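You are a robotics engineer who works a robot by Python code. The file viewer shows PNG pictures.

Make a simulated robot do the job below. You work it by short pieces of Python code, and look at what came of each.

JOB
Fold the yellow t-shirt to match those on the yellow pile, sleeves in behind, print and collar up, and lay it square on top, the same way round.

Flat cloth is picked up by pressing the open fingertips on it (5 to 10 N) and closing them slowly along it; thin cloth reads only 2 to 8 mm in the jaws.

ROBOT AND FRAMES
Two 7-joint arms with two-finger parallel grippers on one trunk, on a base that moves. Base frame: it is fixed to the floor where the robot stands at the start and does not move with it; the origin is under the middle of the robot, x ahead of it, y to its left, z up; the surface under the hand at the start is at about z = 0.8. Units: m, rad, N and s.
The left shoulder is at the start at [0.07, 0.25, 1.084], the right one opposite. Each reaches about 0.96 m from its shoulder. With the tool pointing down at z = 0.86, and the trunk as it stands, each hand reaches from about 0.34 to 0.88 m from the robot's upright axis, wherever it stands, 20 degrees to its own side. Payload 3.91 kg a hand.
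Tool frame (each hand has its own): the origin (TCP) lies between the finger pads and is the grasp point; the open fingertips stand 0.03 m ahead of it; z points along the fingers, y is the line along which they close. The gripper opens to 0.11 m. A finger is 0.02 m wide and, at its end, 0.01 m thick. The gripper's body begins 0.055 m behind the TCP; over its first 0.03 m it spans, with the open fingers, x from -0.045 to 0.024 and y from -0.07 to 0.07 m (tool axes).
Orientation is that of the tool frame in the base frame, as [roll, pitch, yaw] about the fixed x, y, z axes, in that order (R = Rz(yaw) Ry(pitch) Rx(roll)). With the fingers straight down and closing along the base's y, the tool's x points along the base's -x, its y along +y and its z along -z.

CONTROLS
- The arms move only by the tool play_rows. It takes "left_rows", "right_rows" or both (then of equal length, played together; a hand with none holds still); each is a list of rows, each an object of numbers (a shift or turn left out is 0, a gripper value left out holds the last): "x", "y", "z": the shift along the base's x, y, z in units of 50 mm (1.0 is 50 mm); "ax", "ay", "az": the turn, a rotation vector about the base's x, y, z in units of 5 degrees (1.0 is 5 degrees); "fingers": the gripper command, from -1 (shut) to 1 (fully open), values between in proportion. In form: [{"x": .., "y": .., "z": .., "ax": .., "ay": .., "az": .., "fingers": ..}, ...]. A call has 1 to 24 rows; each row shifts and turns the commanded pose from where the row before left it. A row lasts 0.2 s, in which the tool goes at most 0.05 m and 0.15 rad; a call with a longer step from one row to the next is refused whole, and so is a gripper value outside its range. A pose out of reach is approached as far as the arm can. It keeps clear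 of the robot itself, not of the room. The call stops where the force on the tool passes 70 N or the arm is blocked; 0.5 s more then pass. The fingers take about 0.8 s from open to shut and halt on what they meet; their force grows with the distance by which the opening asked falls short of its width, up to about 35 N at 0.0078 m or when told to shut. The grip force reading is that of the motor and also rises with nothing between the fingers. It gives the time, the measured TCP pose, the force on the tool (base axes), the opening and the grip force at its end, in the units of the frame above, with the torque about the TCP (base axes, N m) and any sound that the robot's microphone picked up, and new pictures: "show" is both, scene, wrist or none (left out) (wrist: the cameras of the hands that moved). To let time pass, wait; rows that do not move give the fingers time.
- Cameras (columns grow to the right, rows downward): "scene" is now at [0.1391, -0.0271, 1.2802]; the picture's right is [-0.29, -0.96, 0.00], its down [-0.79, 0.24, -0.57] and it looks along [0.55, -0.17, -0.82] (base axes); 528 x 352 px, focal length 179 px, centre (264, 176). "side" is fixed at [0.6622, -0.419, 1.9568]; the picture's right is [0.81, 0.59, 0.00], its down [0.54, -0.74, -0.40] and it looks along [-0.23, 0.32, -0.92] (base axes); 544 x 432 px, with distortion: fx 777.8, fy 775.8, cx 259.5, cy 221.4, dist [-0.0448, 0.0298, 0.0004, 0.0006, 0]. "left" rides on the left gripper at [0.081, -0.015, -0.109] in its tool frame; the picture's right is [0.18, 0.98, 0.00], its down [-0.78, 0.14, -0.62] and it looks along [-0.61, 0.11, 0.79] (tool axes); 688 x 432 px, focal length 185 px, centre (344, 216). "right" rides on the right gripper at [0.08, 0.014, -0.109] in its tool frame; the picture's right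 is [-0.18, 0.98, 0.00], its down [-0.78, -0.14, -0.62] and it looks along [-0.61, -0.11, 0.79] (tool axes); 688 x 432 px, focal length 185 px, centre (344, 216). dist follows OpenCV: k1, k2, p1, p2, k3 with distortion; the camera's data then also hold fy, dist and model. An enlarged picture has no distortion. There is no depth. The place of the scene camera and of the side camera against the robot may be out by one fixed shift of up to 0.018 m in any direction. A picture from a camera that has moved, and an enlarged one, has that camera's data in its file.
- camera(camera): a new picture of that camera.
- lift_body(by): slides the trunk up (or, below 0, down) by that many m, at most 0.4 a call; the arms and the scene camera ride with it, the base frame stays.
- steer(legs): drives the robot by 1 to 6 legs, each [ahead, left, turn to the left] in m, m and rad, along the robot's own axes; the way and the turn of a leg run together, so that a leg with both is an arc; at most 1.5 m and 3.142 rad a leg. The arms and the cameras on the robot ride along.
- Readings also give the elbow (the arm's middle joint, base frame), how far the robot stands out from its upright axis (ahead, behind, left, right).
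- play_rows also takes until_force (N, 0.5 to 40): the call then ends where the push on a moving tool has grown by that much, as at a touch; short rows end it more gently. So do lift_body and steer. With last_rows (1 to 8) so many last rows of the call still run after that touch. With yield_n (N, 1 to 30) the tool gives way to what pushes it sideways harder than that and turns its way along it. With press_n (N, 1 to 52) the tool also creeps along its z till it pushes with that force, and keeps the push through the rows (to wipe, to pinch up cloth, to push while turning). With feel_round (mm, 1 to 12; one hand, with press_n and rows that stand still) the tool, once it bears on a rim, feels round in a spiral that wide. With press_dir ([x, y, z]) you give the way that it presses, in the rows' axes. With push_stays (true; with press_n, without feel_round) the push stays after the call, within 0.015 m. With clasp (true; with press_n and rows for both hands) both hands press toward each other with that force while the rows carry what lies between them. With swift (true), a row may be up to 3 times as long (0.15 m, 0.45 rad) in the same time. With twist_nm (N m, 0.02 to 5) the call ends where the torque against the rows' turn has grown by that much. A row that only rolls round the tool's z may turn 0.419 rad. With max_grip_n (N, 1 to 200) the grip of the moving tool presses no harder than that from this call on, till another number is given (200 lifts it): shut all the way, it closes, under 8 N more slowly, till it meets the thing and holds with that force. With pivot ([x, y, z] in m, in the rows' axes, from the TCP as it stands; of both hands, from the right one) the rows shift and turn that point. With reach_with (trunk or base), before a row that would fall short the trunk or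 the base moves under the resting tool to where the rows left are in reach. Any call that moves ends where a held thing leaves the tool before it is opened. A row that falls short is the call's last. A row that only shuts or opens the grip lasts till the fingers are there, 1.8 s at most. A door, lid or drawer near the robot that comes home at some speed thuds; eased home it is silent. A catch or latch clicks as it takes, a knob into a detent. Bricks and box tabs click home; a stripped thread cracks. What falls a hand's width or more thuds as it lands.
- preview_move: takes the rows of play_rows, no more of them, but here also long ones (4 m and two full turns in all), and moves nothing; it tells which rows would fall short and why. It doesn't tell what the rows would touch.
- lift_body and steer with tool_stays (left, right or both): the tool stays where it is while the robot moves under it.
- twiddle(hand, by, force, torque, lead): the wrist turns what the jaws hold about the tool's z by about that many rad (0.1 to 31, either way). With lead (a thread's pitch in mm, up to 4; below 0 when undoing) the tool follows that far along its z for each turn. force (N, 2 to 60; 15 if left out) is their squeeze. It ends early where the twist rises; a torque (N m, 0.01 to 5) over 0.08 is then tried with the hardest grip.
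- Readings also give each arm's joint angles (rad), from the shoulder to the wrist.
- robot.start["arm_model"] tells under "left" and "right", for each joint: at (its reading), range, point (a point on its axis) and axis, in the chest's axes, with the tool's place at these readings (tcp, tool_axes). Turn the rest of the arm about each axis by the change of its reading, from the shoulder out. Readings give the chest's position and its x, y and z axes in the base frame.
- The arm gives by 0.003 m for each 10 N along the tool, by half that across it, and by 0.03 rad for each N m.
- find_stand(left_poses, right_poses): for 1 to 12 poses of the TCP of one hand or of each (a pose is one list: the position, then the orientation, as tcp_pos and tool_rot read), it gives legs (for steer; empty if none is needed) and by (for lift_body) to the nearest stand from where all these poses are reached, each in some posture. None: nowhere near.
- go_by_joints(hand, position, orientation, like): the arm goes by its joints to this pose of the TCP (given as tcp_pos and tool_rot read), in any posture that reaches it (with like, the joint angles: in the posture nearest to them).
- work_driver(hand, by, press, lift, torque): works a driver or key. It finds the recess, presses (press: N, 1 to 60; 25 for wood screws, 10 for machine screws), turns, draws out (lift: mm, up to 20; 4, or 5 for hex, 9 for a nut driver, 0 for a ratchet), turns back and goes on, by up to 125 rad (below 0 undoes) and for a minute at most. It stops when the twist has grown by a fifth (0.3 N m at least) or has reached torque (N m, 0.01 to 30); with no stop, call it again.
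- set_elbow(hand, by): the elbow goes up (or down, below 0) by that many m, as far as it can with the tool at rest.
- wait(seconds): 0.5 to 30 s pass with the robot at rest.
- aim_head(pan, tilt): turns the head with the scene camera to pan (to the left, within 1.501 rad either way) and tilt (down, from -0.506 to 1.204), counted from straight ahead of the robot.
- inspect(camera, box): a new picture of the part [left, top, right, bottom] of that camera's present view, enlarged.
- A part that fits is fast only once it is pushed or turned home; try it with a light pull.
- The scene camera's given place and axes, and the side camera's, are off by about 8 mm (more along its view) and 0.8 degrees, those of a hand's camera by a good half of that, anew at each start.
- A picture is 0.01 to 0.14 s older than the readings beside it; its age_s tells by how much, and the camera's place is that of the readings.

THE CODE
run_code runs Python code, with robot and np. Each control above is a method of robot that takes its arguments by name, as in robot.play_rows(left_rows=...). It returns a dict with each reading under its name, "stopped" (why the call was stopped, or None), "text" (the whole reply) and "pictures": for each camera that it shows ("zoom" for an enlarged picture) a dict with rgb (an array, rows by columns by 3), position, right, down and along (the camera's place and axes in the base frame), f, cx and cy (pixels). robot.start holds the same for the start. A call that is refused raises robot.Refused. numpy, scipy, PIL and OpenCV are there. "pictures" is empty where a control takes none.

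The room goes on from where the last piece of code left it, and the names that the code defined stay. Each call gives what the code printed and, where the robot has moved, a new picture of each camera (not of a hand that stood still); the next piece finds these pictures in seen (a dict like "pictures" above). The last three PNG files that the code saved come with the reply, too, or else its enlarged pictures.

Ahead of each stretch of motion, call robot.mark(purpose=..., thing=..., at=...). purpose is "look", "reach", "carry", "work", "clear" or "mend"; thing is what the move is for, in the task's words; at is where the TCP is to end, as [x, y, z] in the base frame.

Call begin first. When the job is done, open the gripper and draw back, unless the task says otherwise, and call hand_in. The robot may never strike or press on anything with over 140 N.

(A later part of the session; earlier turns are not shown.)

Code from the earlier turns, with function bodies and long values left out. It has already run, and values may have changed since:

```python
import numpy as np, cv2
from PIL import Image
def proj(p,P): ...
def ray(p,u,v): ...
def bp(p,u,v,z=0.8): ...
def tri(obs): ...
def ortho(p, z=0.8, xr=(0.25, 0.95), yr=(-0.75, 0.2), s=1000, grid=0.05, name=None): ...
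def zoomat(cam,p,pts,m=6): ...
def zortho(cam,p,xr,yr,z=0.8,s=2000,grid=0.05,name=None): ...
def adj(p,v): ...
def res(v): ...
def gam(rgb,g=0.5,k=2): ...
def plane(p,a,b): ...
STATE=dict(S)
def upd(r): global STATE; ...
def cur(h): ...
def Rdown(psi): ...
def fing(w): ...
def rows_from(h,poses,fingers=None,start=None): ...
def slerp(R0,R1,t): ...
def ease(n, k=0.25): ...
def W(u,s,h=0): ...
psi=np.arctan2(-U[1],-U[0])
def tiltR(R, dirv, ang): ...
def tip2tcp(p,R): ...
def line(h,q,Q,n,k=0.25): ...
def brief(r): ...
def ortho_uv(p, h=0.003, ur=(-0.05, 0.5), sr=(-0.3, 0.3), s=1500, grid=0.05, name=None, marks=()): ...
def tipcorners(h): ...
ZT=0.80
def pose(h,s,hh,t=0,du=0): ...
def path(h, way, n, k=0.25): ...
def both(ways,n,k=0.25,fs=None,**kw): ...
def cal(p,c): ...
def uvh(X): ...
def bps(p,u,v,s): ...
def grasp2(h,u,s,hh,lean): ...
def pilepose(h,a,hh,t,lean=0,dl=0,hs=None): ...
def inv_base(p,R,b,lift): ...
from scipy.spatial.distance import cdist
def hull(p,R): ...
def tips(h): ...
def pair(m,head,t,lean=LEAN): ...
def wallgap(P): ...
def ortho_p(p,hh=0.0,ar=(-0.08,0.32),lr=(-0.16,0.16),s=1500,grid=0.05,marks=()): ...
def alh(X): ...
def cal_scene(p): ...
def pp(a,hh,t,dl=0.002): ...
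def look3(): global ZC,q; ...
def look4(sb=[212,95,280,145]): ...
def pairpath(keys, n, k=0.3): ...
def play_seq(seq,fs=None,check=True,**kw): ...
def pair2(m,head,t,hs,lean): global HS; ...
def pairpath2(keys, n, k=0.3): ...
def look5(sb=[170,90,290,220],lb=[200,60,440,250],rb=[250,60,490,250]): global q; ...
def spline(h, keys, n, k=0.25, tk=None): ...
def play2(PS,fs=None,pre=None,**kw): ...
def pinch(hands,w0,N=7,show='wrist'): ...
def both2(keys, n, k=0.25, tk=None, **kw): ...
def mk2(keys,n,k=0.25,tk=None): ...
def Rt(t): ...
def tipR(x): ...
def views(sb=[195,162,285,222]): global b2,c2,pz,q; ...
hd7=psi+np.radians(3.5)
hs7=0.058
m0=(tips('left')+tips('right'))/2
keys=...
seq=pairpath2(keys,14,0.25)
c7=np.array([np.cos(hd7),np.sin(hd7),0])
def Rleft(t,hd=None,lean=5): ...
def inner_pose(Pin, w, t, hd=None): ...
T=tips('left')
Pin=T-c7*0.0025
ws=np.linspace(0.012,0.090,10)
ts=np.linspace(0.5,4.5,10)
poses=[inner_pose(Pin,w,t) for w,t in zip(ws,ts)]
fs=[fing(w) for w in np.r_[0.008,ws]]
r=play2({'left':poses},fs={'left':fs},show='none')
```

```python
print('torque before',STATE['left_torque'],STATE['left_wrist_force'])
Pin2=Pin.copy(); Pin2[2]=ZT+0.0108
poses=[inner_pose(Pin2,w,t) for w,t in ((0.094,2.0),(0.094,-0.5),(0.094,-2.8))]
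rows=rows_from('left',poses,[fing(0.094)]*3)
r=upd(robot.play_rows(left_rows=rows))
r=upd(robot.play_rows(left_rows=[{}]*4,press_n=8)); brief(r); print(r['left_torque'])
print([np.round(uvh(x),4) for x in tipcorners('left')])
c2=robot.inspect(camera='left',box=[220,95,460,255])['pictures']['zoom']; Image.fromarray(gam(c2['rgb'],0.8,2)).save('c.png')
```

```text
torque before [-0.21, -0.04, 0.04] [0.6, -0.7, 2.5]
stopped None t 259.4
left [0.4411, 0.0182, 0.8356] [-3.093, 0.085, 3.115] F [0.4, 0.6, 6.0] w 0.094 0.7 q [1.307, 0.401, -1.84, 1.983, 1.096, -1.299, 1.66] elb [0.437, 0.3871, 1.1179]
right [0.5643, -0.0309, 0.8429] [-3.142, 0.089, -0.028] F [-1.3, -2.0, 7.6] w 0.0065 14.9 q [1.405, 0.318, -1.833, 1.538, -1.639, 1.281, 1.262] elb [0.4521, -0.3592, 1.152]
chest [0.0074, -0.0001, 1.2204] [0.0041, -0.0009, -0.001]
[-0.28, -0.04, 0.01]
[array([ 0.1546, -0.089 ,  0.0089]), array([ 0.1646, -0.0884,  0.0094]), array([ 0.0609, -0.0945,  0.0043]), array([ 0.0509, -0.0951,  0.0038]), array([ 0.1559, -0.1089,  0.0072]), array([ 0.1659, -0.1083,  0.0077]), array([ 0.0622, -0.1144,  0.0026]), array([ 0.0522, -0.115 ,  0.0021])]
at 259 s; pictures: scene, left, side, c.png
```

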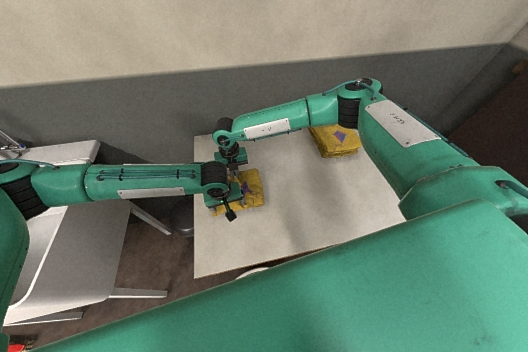

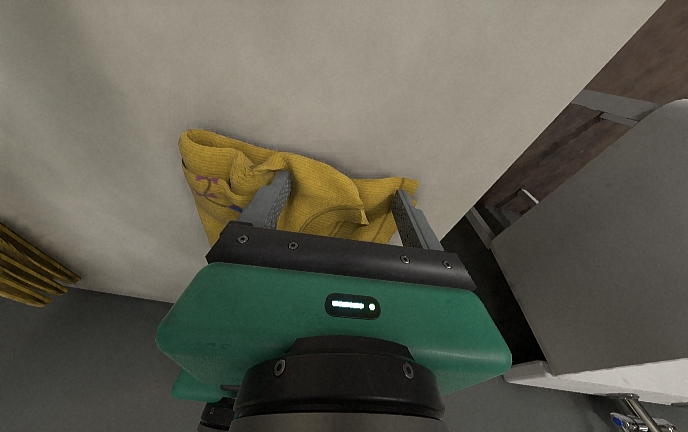

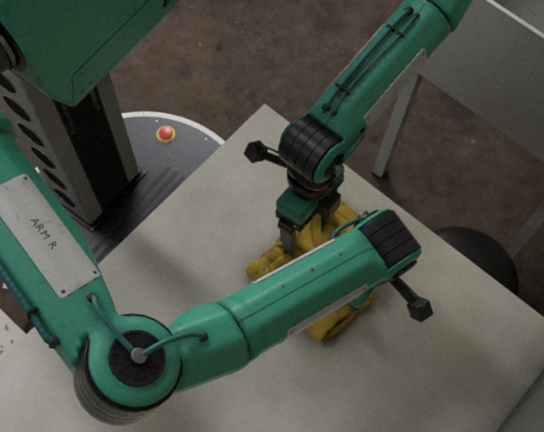

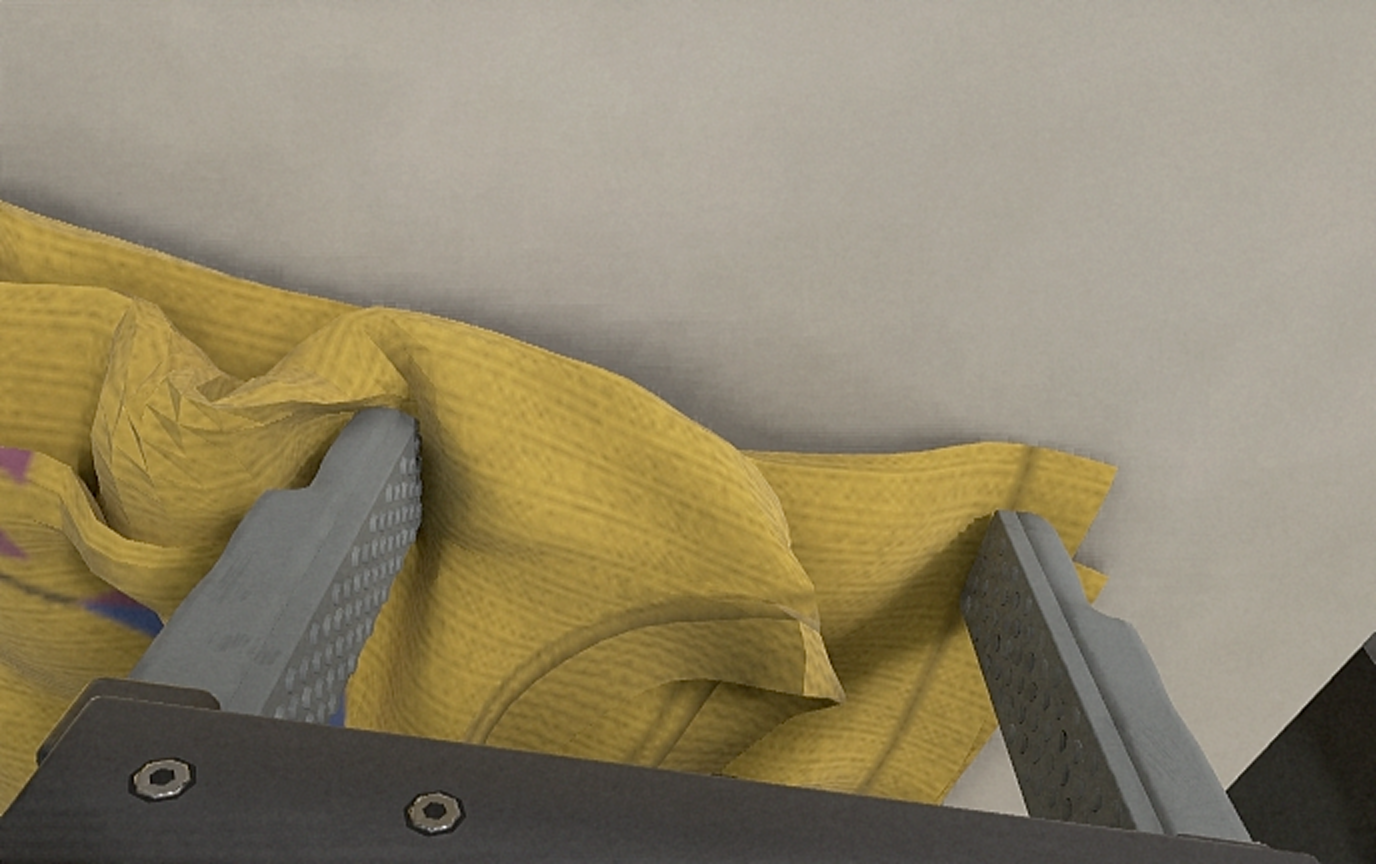

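```python
p_,R_=cur('left'); y_=R_[:,1]*np.sign(R_[:,1]@c7)
Pin3=tips('left')-y_*0.047; print(uvh(Pin3)); Pin3[2]+=0.0006
ws=[0.094,0.094,0.088,0.082,0.076,0.070,0.064,0.064]; ts=[-4.5,-4.7,-5.0,-5.4,-5.8,-6.3,-6.8,-6.8]
poses=[inner_pose(Pin3,w,t) for w,t in zip(ws,ts)]
rows=rows_from('left',poses,[fing(w) for w in ws])
r=upd(robot.play_rows(left_rows=rows,press_n=8)); brief(r); print(r['left_torque'])
print([np.round(uvh(x),4) for x in tipcorners('left')])
c2=robot.inspect(camera='left',box=[220,95,460,255])['pictures']['zoom']; Image.fromarray(gam(c2['rgb'],0.8,2)).save('c.png')
q=cal_scene(robot.inspect(camera='scene',box=[200,180,270,226])['pictures']['zoom']); Image.fromarray(gam(q['rgb'],0.9,2)).save('b.png')
```

```text
[ 0.1552699  -0.09890762  0.00801831]
stopped None t 261.4
left [0.4412, 0.0059, 0.8357] [-3.037, 0.091, 3.123] F [0.5, 1.7, 8.6] w 0.0629 0.9 q [1.286, 0.401, -1.819, 1.981, 1.073, -1.26, 1.662] elb [0.4349, 0.3869, 1.111]
right [0.5643, -0.0308, 0.843] [3.14, 0.089, -0.028] F [-1.1, -1.9, 7.5] w 0.0065 14.6 q [1.405, 0.318, -1.833, 1.536, -1.639, 1.281, 1.262] elb [0.4521, -0.3592, 1.152]
chest [0.0073, -0.0, 1.2204] [0.0041, -0.0009, -0.001]
[0.17, -0.09, 0.01]
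[array([ 0.1528, -0.0883,  0.0102]), array([ 0.1627, -0.0877,  0.0112]), array([ 0.0904, -0.0922,  0.0036]), array([ 0.0804, -0.0928,  0.0026]), array([ 0.1542, -0.1082,  0.0083]), array([ 0.1641, -0.1076,  0.0094]), array([ 0.0918, -0.1121,  0.0018]), array([ 0.0819, -0.1127,  0.0008])]
at 262 s; pictures: scene, left, side, c.png, b.png
```

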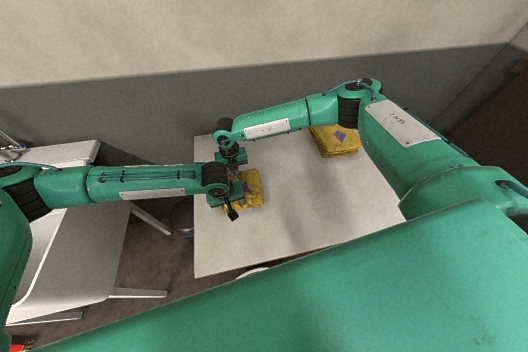

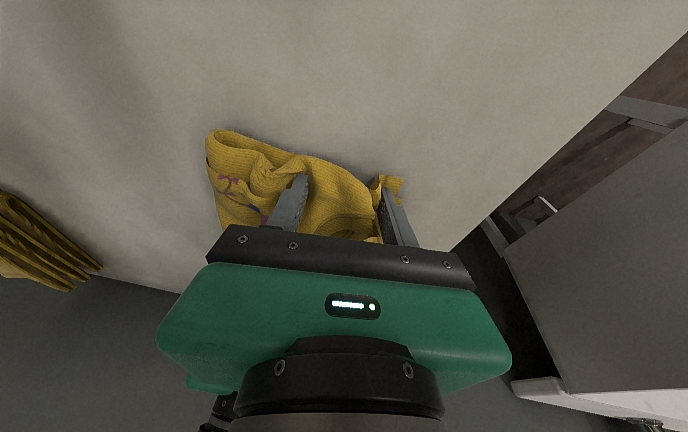

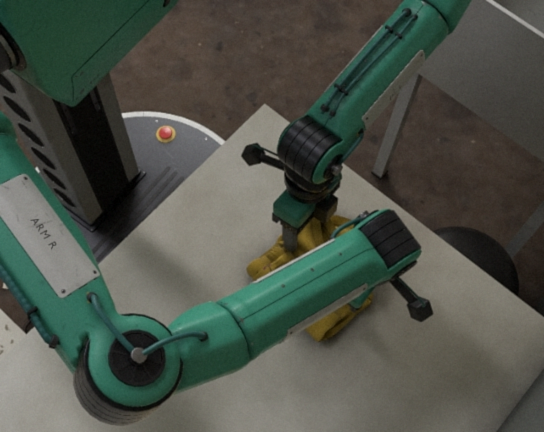

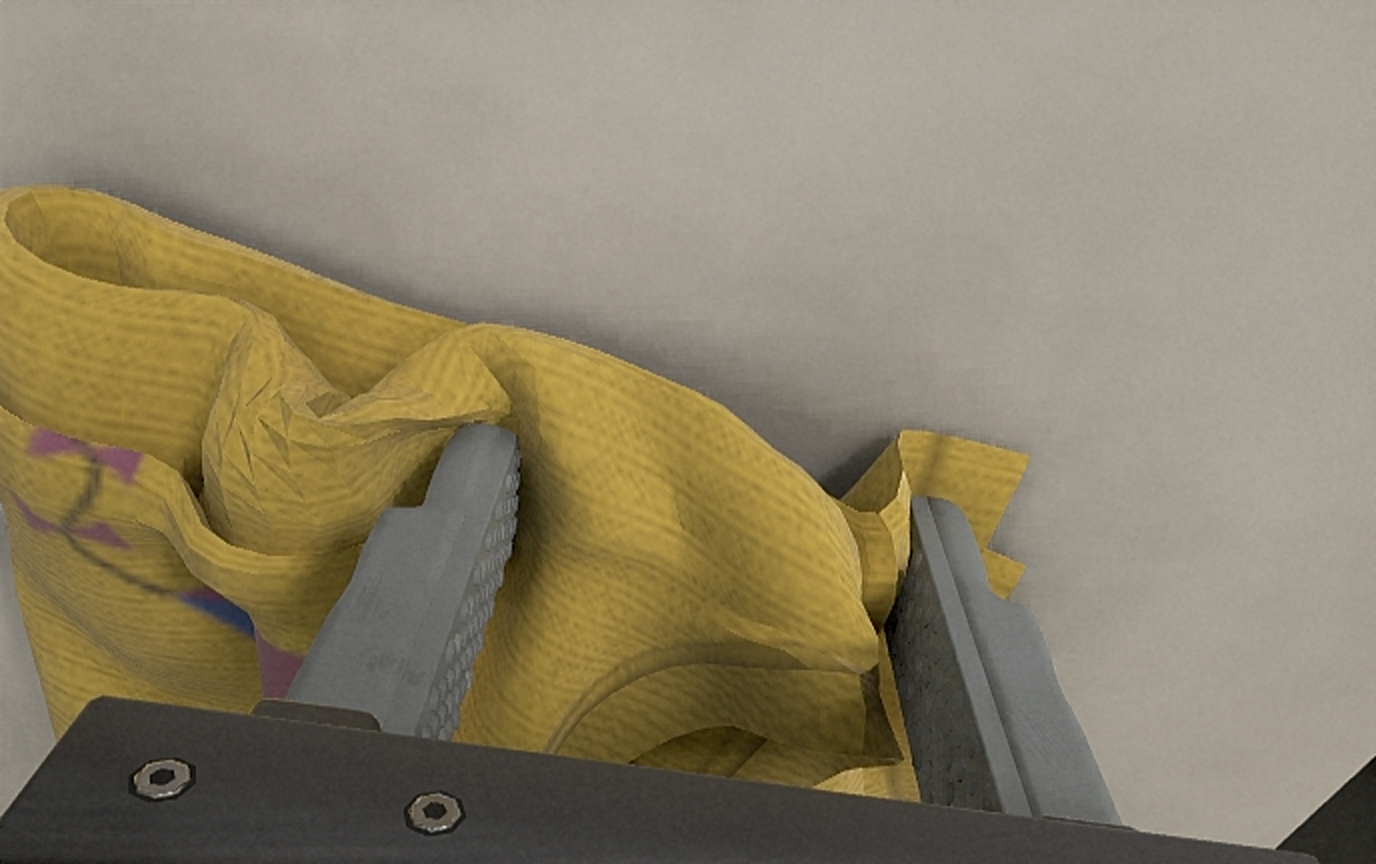

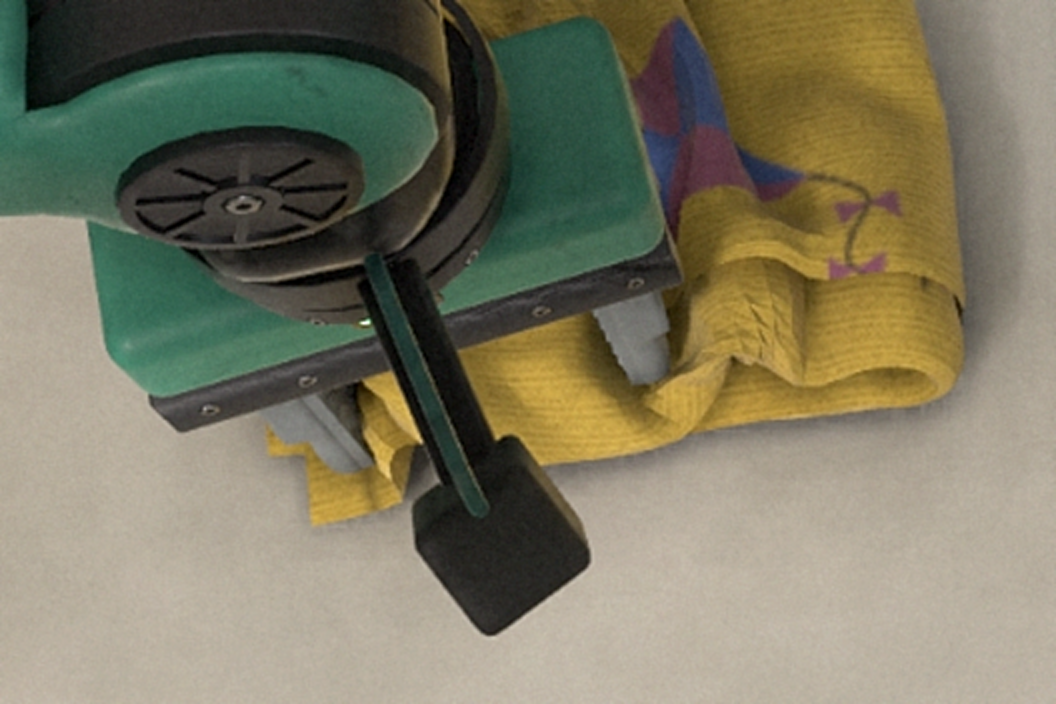

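```python
p_,R_=cur('left'); y_=R_[:,1]*np.sign(R_[:,1]@c7)
Pout=tips('left')+y_*STATE['left_gripper_width']/2; print(uvh(Pout))
def outer_pose(Po,w,t):
    R=Rleft(t); y=R[:,1]*np.sign(R[:,1]@c7)
    return tip2tcp(Po-y*w/2,R),R
ws=[0.063,0.057,0.051,0.045,0.039,0.033,0.027,0.021,0.015,0.010,0.008,0.008]
ts=[-5.4,-5.8,-6.4,-7.2,-8.2,-9.2,-10,-10.5,-11,-11,-11,-11]
dz=[0.0002,0.0002,0.0003,0.0004,0.0006,0.0009,0.0012,0.0016,0.002,0.002,0.002,0.002]
PL=[outer_pose(Pout+[0,0,d],w,t) for w,t,d in zip(ws,ts,dz)]
fl=[None]+[fing(w) for w in ws[:9]]+[-1,-1]
Rr_=pair2(np.zeros(3),hd7,0,0.058,5)['right'][1]
PR=spline('right',[(W(0.138,0.019,0.027),Rr_),(W(0.105,0.017,0.028),Rr_),(W(0.086,0.0155,0.018),Rr_)],10,0.2); PR+=[PR[-1]]*2
r=play2({'left':PL,'right':PR},fs={'left':fl},show='none')
r=upd(robot.play_rows(left_rows=[{'fingers':-1},{}])); brief(r)
views(); print(uvh(tips('left')),uvh(tips('right')))
```

```text
[ 0.09106646 -0.10211986  0.00271754]
min gap 0.034
wall gap 0.18
stopped None t 264.5
left [0.4419, 0.034, 0.8353] [-2.936, 0.084, 3.123] F [0.9, -2.8, 8.1] w 0.0108 35.4 q [1.262, 0.531, -1.803, 2.039, 1.056, -1.152, 1.592] elb [0.4132, 0.4329, 1.1091]
right [0.565, 0.0285, 0.847] [-3.136, 0.087, -0.026] F [-1.2, -1.4, 5.1] w 0.0065 14.4 q [1.395, 0.187, -1.81, 1.442, -1.628, 1.299, 1.295] elb [0.462, -0.3081, 1.1459]
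chest [0.0076, -0.0001, 1.2204] [0.0041, -0.0009, -0.001]
stopped None t 265.0
left [0.4419, 0.034, 0.8353] [-2.936, 0.084, 3.123] F [1.0, -2.7, 8.4] w 0.0108 35.2 q [1.262, 0.531, -1.803, 2.037, 1.056, -1.152, 1.592] elb [0.413, 0.4331, 1.1081]
right [0.565, 0.0286, 0.8471] [-3.136, 0.087, -0.026] F [-1.1, -1.5, 5.1] w 0.0065 14.4 q [1.395, 0.187, -1.81, 1.442, -1.628, 1.299, 1.295] elb [0.462, -0.3081, 1.1459]
chest [0.0076, -0.0001, 1.2203] [0.0041, -0.0009, -0.001]
[ 0.09723936 -0.1020476   0.00603535] [0.08562172 0.01553295 0.01721393]
at 265 s; pictures: scene, right, left, side, a.png, b.png, c.png
```

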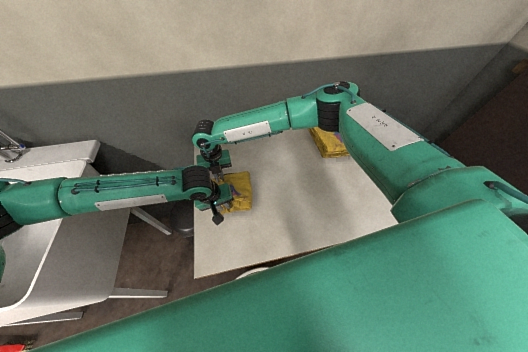

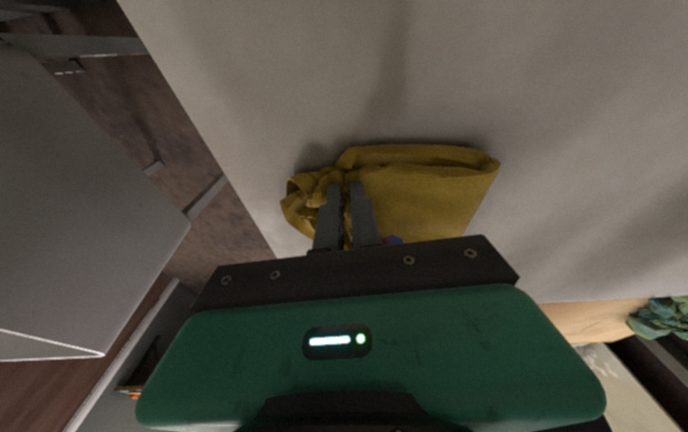

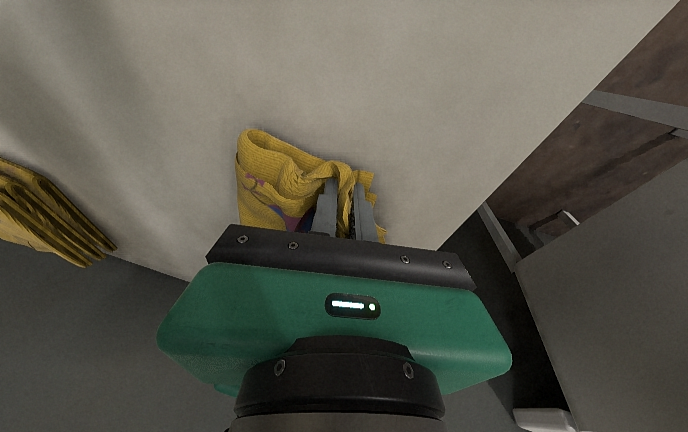

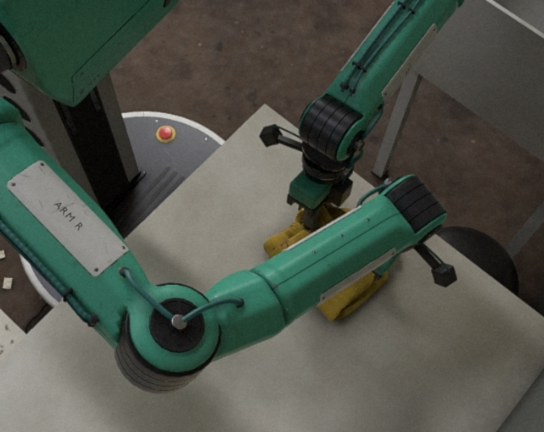

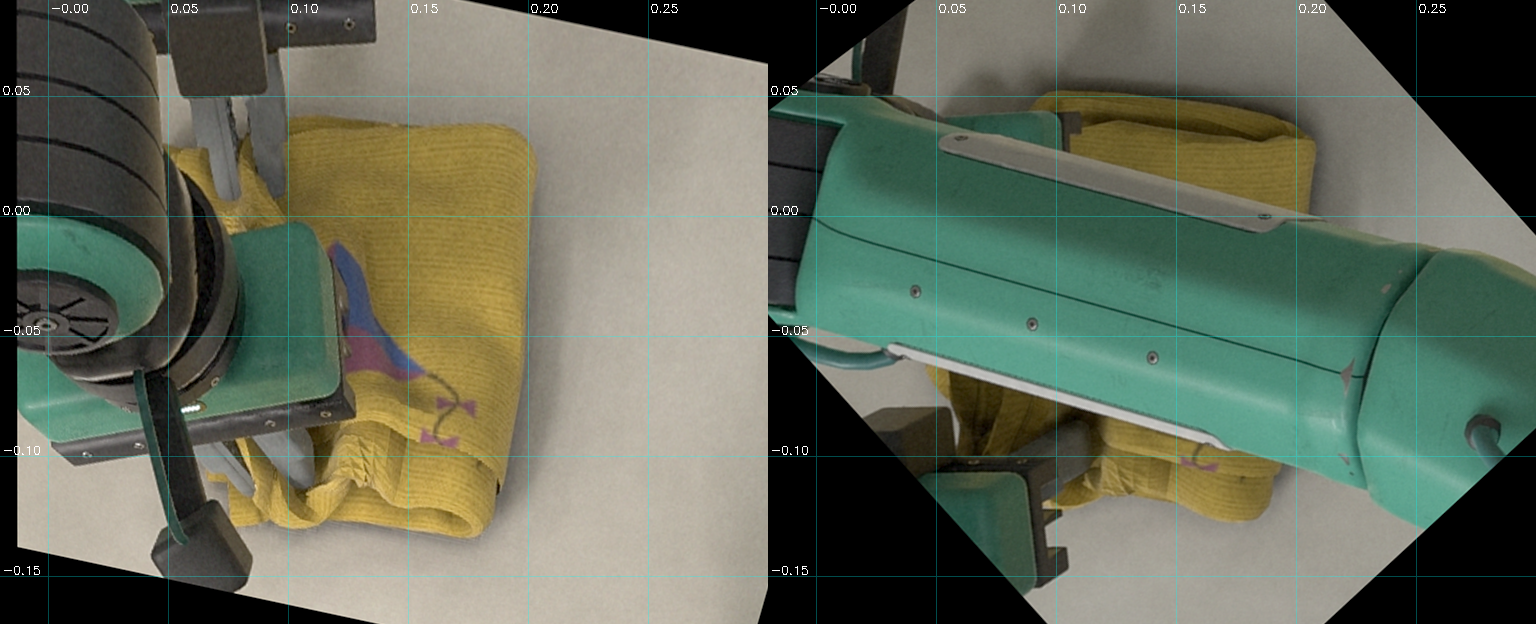

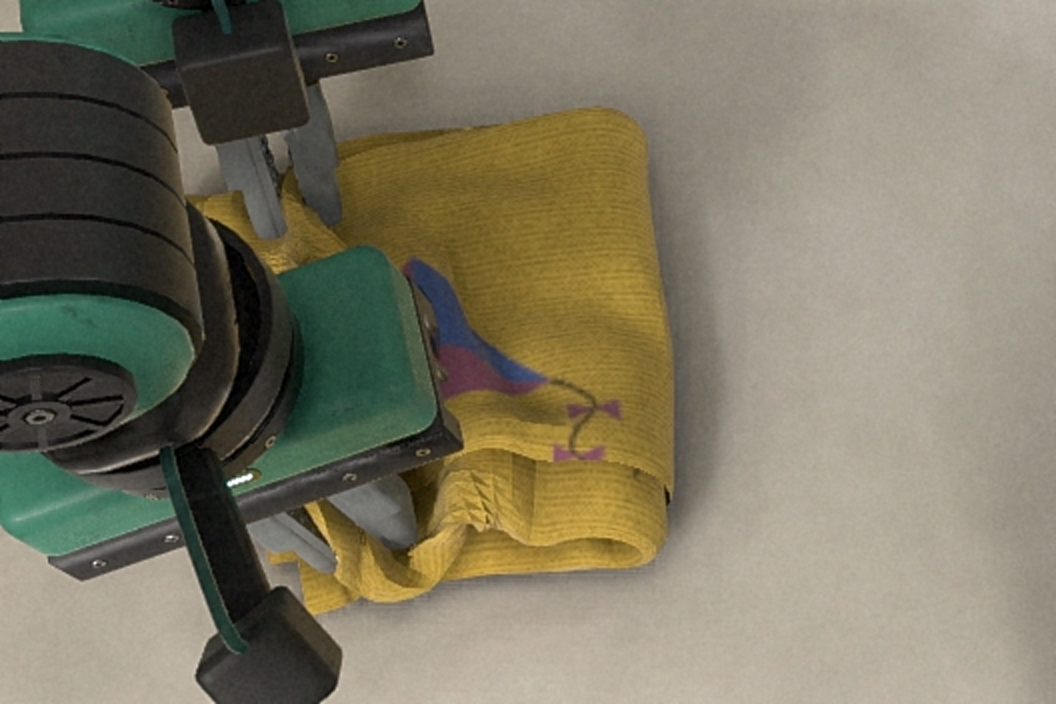

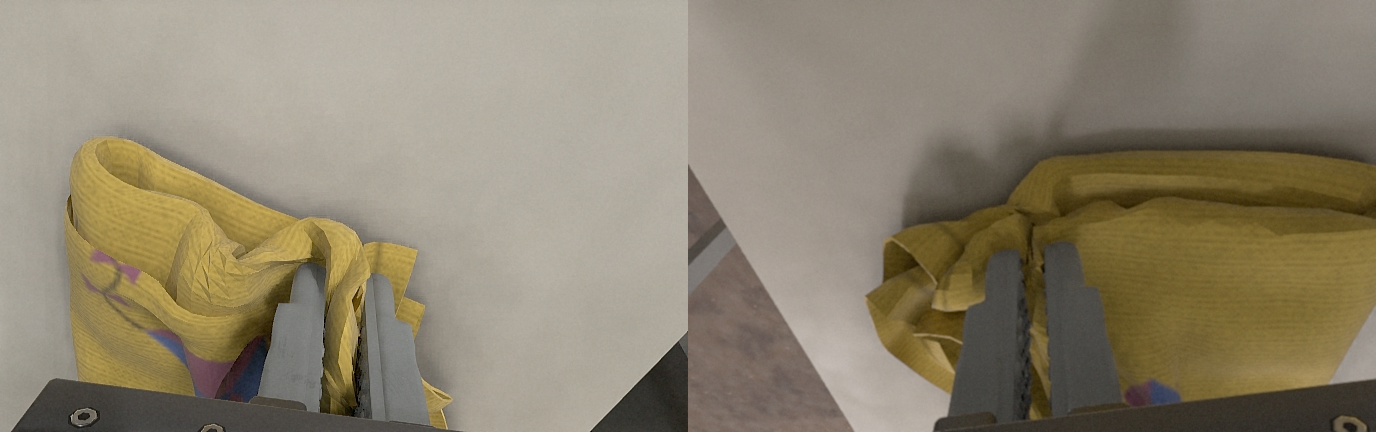

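```python
robot.mark(purpose='carry',thing='folded yellow t-shirt',at=[float(x) for x in W(0.19,-0.043,0.21)])
g=pair2(W(0.19,-0.043,0.18),hd7,0,0.060,5)
RL,RR=g['left'][1],g['right'][1]
n=13
PS={'left':spline('left',[(W(0.103,-0.102,0.05),slerp(cur('left')[1],RL,0.4)),(W(0.14,-0.103,0.115),RL),tipR(g['left'])],n,tk=[0,0.25,0.62,1]),
    'right':spline('right',[(W(0.094,0.0158,0.06),RR),(W(0.132,0.0165,0.123),RR),(tipR(g['right'])[0]+[0,0,0.008],RR)],n,tk=[0,0.25,0.62,1])}
r=play2(PS,show='none')
if r:
    pz=cal(robot.inspect(camera='side',box=[210,170,420,349])['pictures']['zoom'],'side'); Image.fromarray(gam(pz['rgb'],0.7,2)).save('a.png')
    q=cal_scene(robot.inspect(camera='scene',box=[190,140,300,225])['pictures']['zoom']); Image.fromarray(gam(q['rgb'],0.8,2)).save('b.png')
    c2=robot.inspect(camera='left',box=[260,95,440,245])['pictures']['zoom']; b2=robot.inspect(camera='right',box=[255,100,435,250])['pictures']['zoom']
    Image.fromarray(gam(np.hstack([c2['rgb'],b2['rgb']]),0.7,1)).save('c.png')
```

```text
min gap 0.035
wall gap 0.183
stopped None t 268.7
left [0.4325, -0.0656, 1.006] [3.136, 0.087, 3.117] F [0.8, -0.1, -0.9] w 0.0106 35.1 q [1.553, 0.18, -1.618, 1.965, 1.447, -1.553, 1.768] elb [0.472, 0.2991, 1.2121]
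right [0.5572, -0.0704, 1.0144] [-3.14, 0.089, -0.033] F [-0.4, 0.0, -0.2] w 0.0065 13.9 q [1.639, 0.468, -1.695, 1.737, -1.443, 1.492, 1.283] elb [0.437, -0.4152, 1.2431]
chest [0.0088, -0.0005, 1.22] [0.0041, -0.0009, -0.001]
at 270 s; pictures: scene, right, left, side, a.png, b.png, c.png
```

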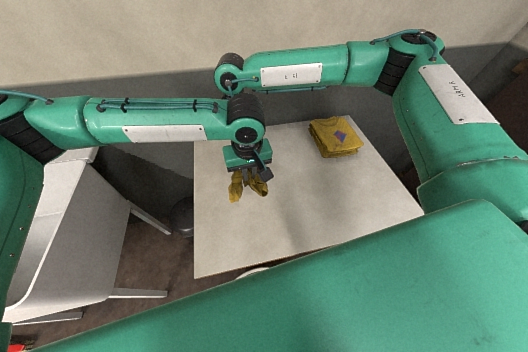

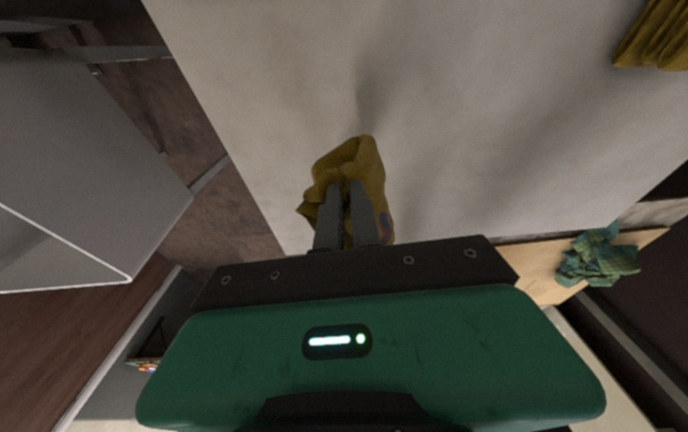

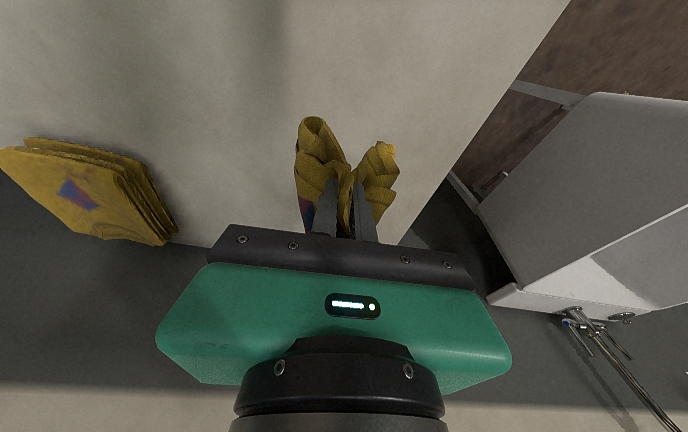

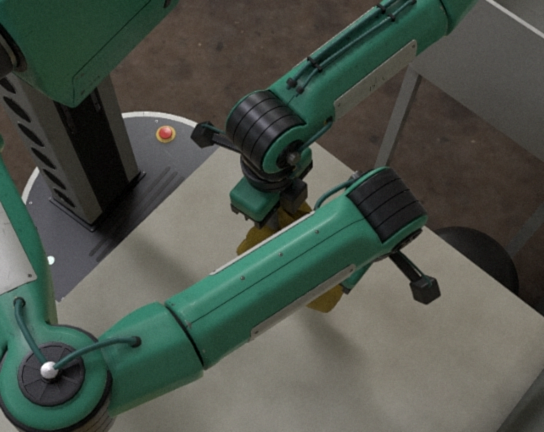

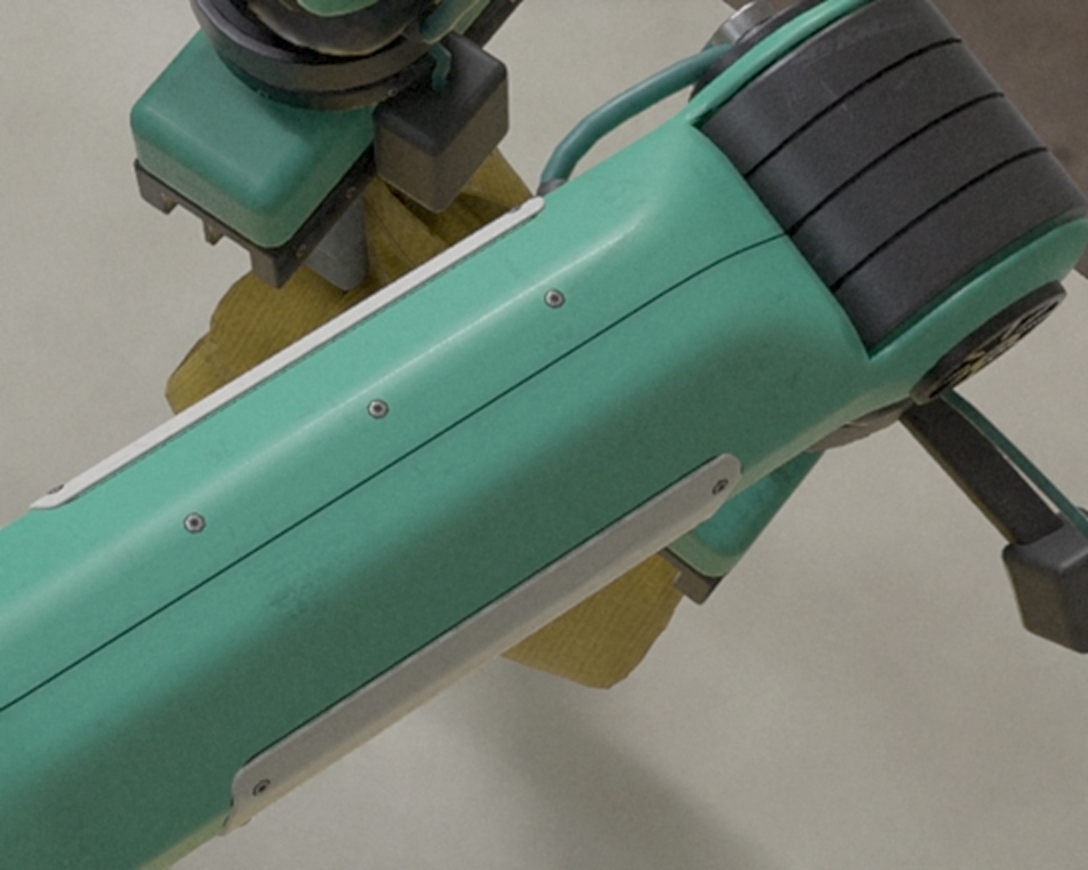

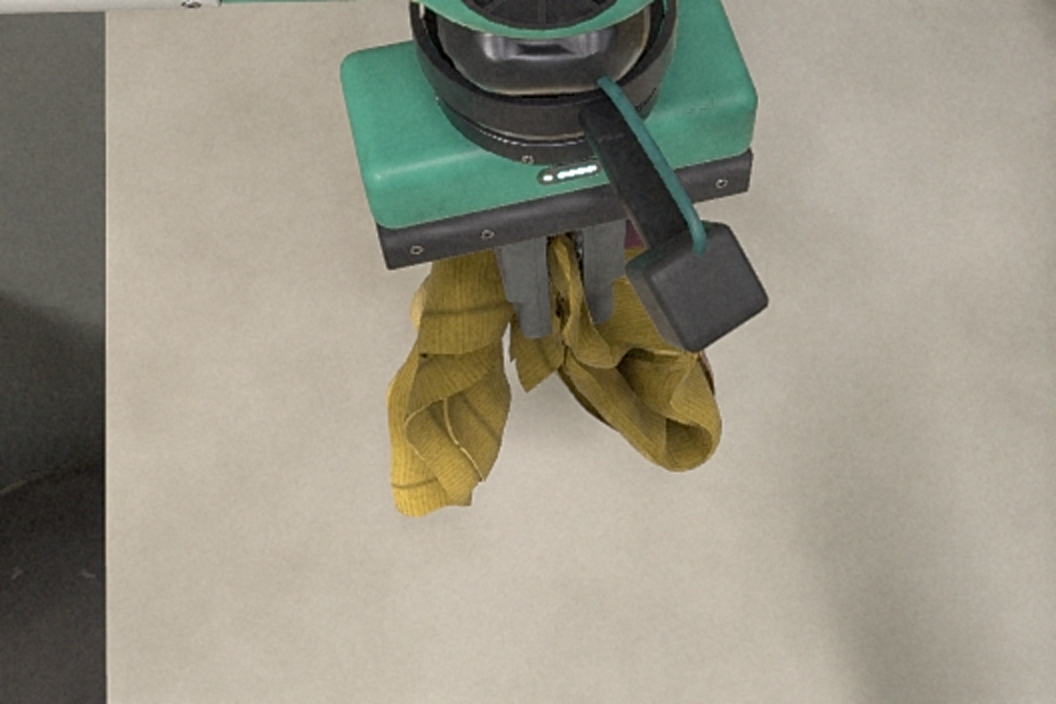

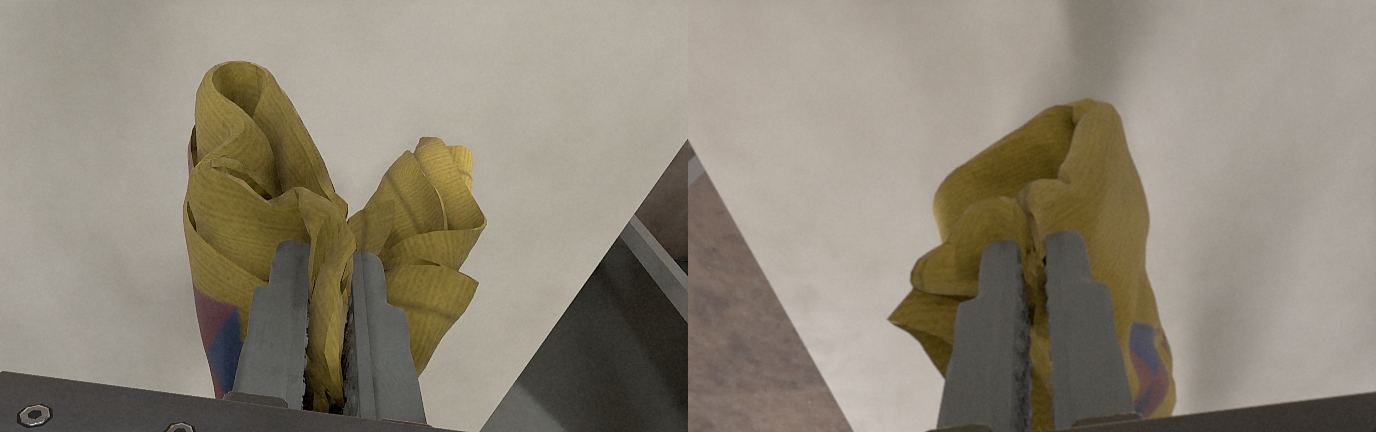

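```python
def ray(p,uv):
    d=np.array(p['along'])+np.array(p['right'])*(uv[0]-p['cx'])/p['f']+np.array(p['down'])*(uv[1]-p['cy'])/p['f']
    return np.array(p['position'],float),d/np.linalg.norm(d)
def tri2(obs):
    A=np.zeros((3,3)); b_=np.zeros(3)
    for p,uv in obs:
        o,d=ray(p,uv); M=np.eye(3)-np.outer(d,d); A+=M; b_+=M@o
    X=np.linalg.solve(A,b_); return X,[round(float(np.linalg.norm(np.cross(X-ray(p,uv)[0],ray(p,uv)[1]))),4) for p,uv in obs]
print(q['rgb'].shape,c2['rgb'].shape)
for nm,a,b_ in [('cascade tip',(405/2,512/2),(468,150)),('cascade 2',(470/2,500/2),(422,140)),('fold near',(685/2,468/2),(235,62)),('hem near corner',(528/2,390/2),(362,215))]:
    X,e=tri2([(q,a),(c2,b_)]); print(nm,np.round(uvh(X),3),e)
# reach of the scooping grip at the left edge
for s_ in (-0.04,-0.08,-0.11):
  for t in (-35,-45,-55):
    seq=[pair2(W(0.05,s_,0.12),hd7,-15,0.06,5),pair2(W(-0.03,s_,0.05),hd7,t,0.06,5),pair2(W(-0.05,s_,-0.01),hd7,t,0.06,5),pair2(W(-0.02,s_,0.005),hd7,t,0.06,5)]
    rows2={h+'_rows':rows_from(h,[s[h] for s in seq]) for h in ('left','right')}
    print(s_,t,robot.preview_move(**rows2)['text'][:420])
p=cal(robot.camera(camera='side')['pictures']['side'],'side')
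print([ (j['range']) for j in robot.start['arm_model']['right']['joints']] if 'joints' in robot.start['arm_model']['right'] else robot.start['arm_model']['right'])
sc=cal_scene(robot.inspect(camera='scene',box=[0,100,260,300])['pictures']['zoom']); Image.fromarray(gam(sc['rgb'],0.7,2)).save('a.png')
```

```text
(352, 528, 3) (432, 688, 3)
cascade tip [ 0.116 -0.099  0.038] [0.0037, 0.0037]
cascade 2 [ 0.143 -0.103  0.047] [0.0024, 0.0024]
fold near [ 0.23  -0.133  0.102] [0.0025, 0.0025]
hem near corner [ 0.173 -0.09   0.108] [0.0005, 0.0005]
-0.04 -35 right hand would fall short: row 2, 3, 4 (row 2: joint 2 at its end (1 is at the shoulder); short by 0.026 m and 0.07 rad; no clear posture reaches the last pose from here; it does with the base 0.0 m ahead and 0.1 to the left and the trunk moved by -0.15; with reach_with the robot looks for a place from which the rows are in reach)
-0.04 -45 right hand would fall short: row 2, 3, 4 (row 2: joint 2 at its end (1 is at the shoulder); short by 0.044 m and 0.192 rad; no clear posture reaches the last pose from here; it does with the base 0.0 m ahead and 0.1 to the left and the trunk moved by -0.3; with reach_with the robot looks for a place from which the rows are in reach)
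-0.04 -55 right hand would fall short: row 2, 3, 4 (row 2: joint 2, 6 at its end (1 is at the shoulder); short by 0.057 m and 0.314 rad; no clear posture reaches the last pose from here; it does with the base 0.0 m ahead and 0.2 to the left and the trunk moved by -0.15; with reach_with the robot looks for a place from which the rows are in reach)
-0.08 -35 right hand would fall short: row 2, 3, 4 (row 2: joint 2 at its end (1 is at the shoulder); short by 0.015 m and 0.035 rad; no clear posture reaches the last pose from here; it does with the base 0.0 m ahead and 0.1 to the left and the trunk moved by -0.15; with reach_with the robot looks for a place from which the rows are in reach)
-0.08 -45 right hand would fall short: row 2, 3, 4 (row 2: joint 2, 6 at its end (1 is at the shoulder); short by 0.034 m and 0.157 rad; no clear posture reaches the last pose from here; it does with the base 0.0 m ahead and 0.1 to the left and the trunk moved by -0.3; with reach_with the robot looks for a place from which the rows are in reach)
-0.08 -55 right hand would fall short: row 2, 3, 4 (row 2: joint 2, 6 at its end (1 is at the shoulder); short by 0.049 m and 0.262 rad; no clear posture reaches the last pose from here; it does with the base 0.0 m ahead and 0.2 to the left and the trunk moved by -0.15; with reach_with the robot looks for a place from which the rows are in reach)
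-0.11 -35 right hand would fall short: row 2, 3, 4 (row 2: joint 2 at its end (1 is at the shoulder); short by 0.009 m and 0.017 rad; no clear posture reaches the last pose from here; it does with the base 0.0 m ahead and 0.1 to the left and the trunk moved by -0.15; with reach_with the robot looks for a place from which the rows are in reach)
-0.11 -45 right hand would fall short: row 2, 3, 4 (row 2: joint 2, 6 at its end (1 is at the shoulder); short by 0.029 m and 0.122 rad; no clear posture reaches the last pose from here; it does with the base 0.0 m ahead and 0.2 to the left and the trunk moved by -0.15; with reach_with the robot looks for a place from which the rows are in reach)
-0.11 -55 right hand would fall short: row 2, 3, 4 (row 2: joint 2, 6 at its end (1 is at the shoulder); short by 0.046 m and 0.244 rad; no clear posture reaches the last pose from here; it does with the base 0.0 m ahead and 0.2 to the left and the trunk moved by -0.15; with reach_with the robot looks for a place from which the rows are in reach)
{'at': [2.24484, 1.10427, -1.85354, 2.09928, -1.14982, 1.70187, -2.16089], 'range': [[-1.15192, 2.96706], [-0.40143, 2.56563], [-2.56563, 2.56563], [0.03491, 2.51327], [-2.86234, 2.86234], [-2.00713, 2.00713], [-3.00197, 3.00197]], 'point': [[0.0661, -0.1733, 0.0007], [0.0661, -0.2489, 0.0008], [0.1082, -0.3561, 0.0348], [0.2232, -0.5974, 0.1203], [0.303, -0.511, 0.1443], [0.4417, -0.3038, 0.1779], [0.4419, -0.3037, 0.1229]], 'axis': [[0.0, -1.0, 0.001], [0.6269, -0.0008, -0.7791], [0.3504, -0.8929, 0.2828], [-0.4078, 0.1264, 0.9043], [0.5514, 0.8235, 0.1336], [-0.8309, 0.5565, -0.0006], [0.0021, 0.0021, -1.0]], 'slides': [False, False, False, False, False, False, False], 'tcp': [0.4421, -0.3034, -0.0121], 'tool_axes': [[-1.0, 0.0, -0.0021], [0.0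, 1.0, 0.0021], [0.0021, 0.0021, -1.0]]}
at 270 s; pictures: scene, side, a.png
```

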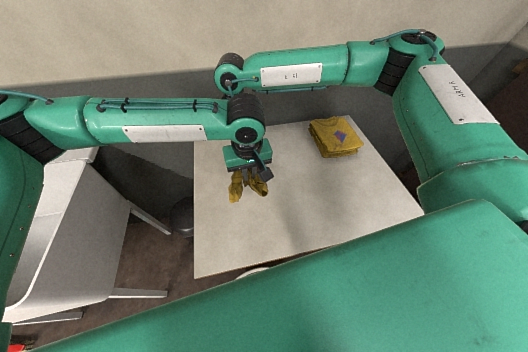

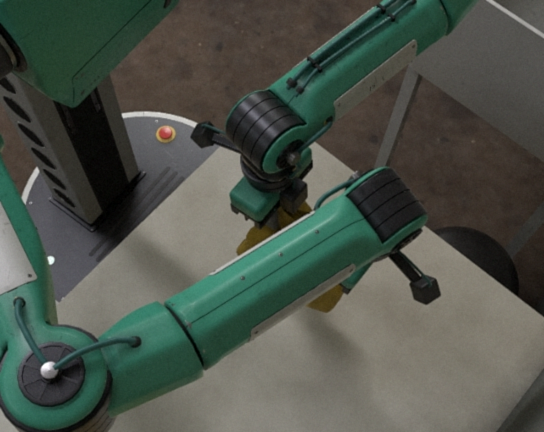

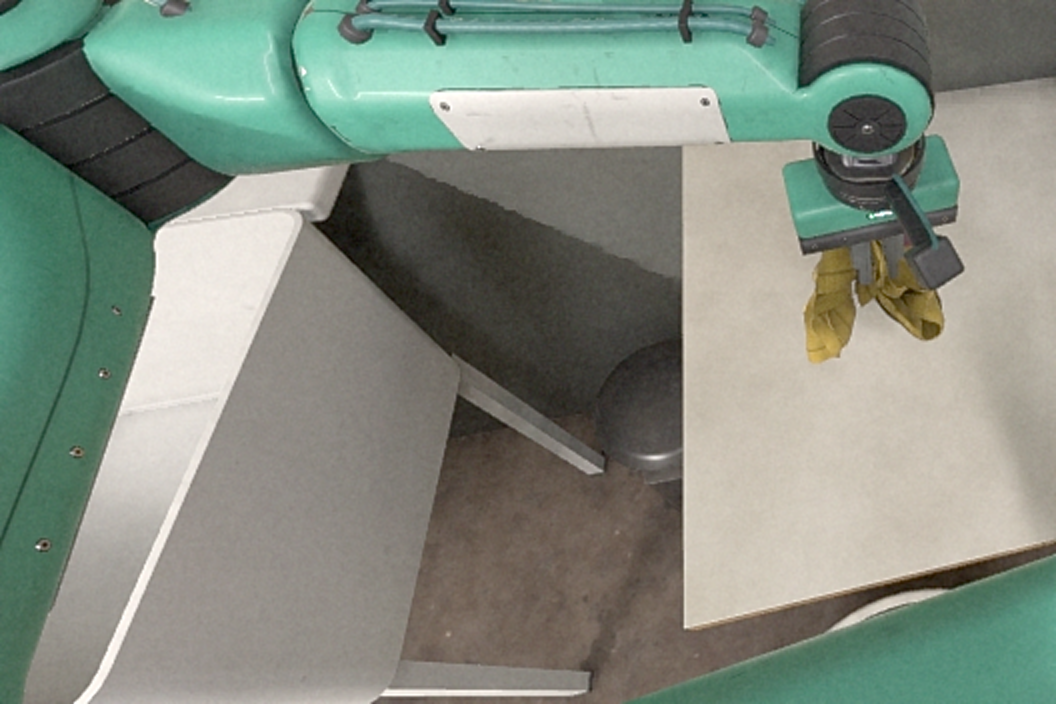

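```python
ray2=ray
def ray(p,u,v):
    d=np.array(p['along'])+np.array(p['right'])*(u-p['cx'])/p['f']+np.array(p['down'])*(v-p['cy'])/p.get('fy',p['f'])
    return d/np.linalg.norm(d)
def tri2(obs):
    X,e=tri([(p,uv[0],uv[1]) for p,uv in obs]); return np.round(uvh(X),3),e
robot.mark(purpose='mend',thing='yellow t-shirt: lay it down to square the hem half',at=[float(x) for x in W(0.37,-0.05,0.045)])
m0=(tips('left')+tips('right'))/2
hd8=psi+np.radians(1)
keys=[(m0,hd7,0,0.060,5),(W(0.225,-0.045,0.142),hd7,15,0.060,5),(W(0.27,-0.047,0.095),hd8,28,0.0605,5),(W(0.315,-0.049,0.052),hd8,36,0.061,5),(W(0.352,-0.05,0.024),hd8,38,0.061,5)]
seq=pairpath2(keys,17,0.25)
print(min(cdist(hull(*s['left']),hull(*s['right'])).min() for s in seq), min(hull(*s[h])[:,2].min() for s in seq for h in s))
r=play_seq(seq,show='none')
def views2(sb=[205,150,335,237],ur=(0.08,0.48),sr=(-0.2,0.1),lb=[240,75,500,255],rb=[190,85,450,265],sdb=[160,220,400,411]):
    global pz,q,c2,b2
    pz=cal(robot.inspect(camera='side',box=sdb)['pictures']['zoom'],'side')
    q=cal_scene(robot.inspect(camera='scene',box=sb)['pictures']['zoom'])
    Image.fromarray(np.hstack([ortho_uv(q,0.015,ur,sr,2000),ortho_uv(pz,0.015,ur,sr,2000)])).save('a.png')
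    Image.fromarray(gam(q['rgb'],0.9,2)).save('b.png')
    c2=robot.inspect(camera='left',box=lb)['pictures']['zoom']; b2=robot.inspect(camera='right',box=rb)['pictures']['zoom']
    Image.fromarray(gam(np.hstack([c2['rgb'],b2['rgb']]),0.7,1)).save('c.png')
if r: views2()
```

```text
0.03606856388540385 0.8341028620987572
left hand would fall short: row 12, 13, 14, 15, 16, 17 (row 12: joint 2, 6 at its end (1 is at the shoulder); short by 0.007 m and 0.017 rad; no clear posture reaches the last pose from here; it does with the base 0.0 m ahead and -0.1 to the left; it does with the tool turned by [-0.524, 0.07, -0.035] rad about the base axes; with reach_with the robot looks for a place from which the rows are in reach)
at 270 s; pictures: scene, side
```

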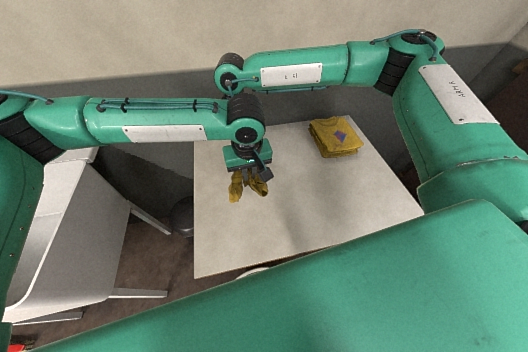

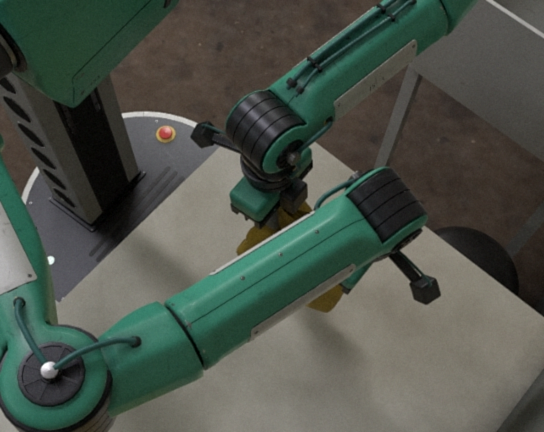

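```python
robot.mark(purpose='mend',thing='yellow t-shirt: lay it down to square the hem half',at=[float(x) for x in W(0.31,-0.05,0.05)])
keys=[(m0,hd7,0,0.060,5),(W(0.178,-0.045,0.15),hd7,16,0.060,5),(W(0.20,-0.047,0.108),hd8,27,0.0605,5),(W(0.25,-0.049,0.058),hd8,30,0.061,5),(W(0.295,-0.05,0.024),hd8,30,0.061,5)]
seq=pairpath2(keys,17,0.25)
r=play_seq(seq,show='none')
if r: views2(sb=[190,150,320,237],ur=(0.02,0.42),sdb=[180,200,420,391])
```

```text
stopped None t 273.9
left [0.4136, -0.1843, 0.8495] [2.614, 0.077, 3.023] F [1.5, 1.2, 1.4] w 0.0104 35.6 q [1.356, -0.408, -1.948, 1.265, 1.415, -1.766, 1.642] elb [0.4239, 0.0719, 1.138]
right [0.5404, -0.1941, 0.8499] [-2.62, 0.073, -0.028] F [0.1, 1.6, 1.4] w 0.0063 13.7 q [1.206, 0.908, -1.63, 1.775, -1.431, 0.932, 0.757] elb [0.3151, -0.5552, 1.1281]
chest [0.0079, -0.0027, 1.2217] [0.0041, -0.0009, -0.001]
at 275 s; pictures: scene, right, left, side, a.png, b.png, c.png
```

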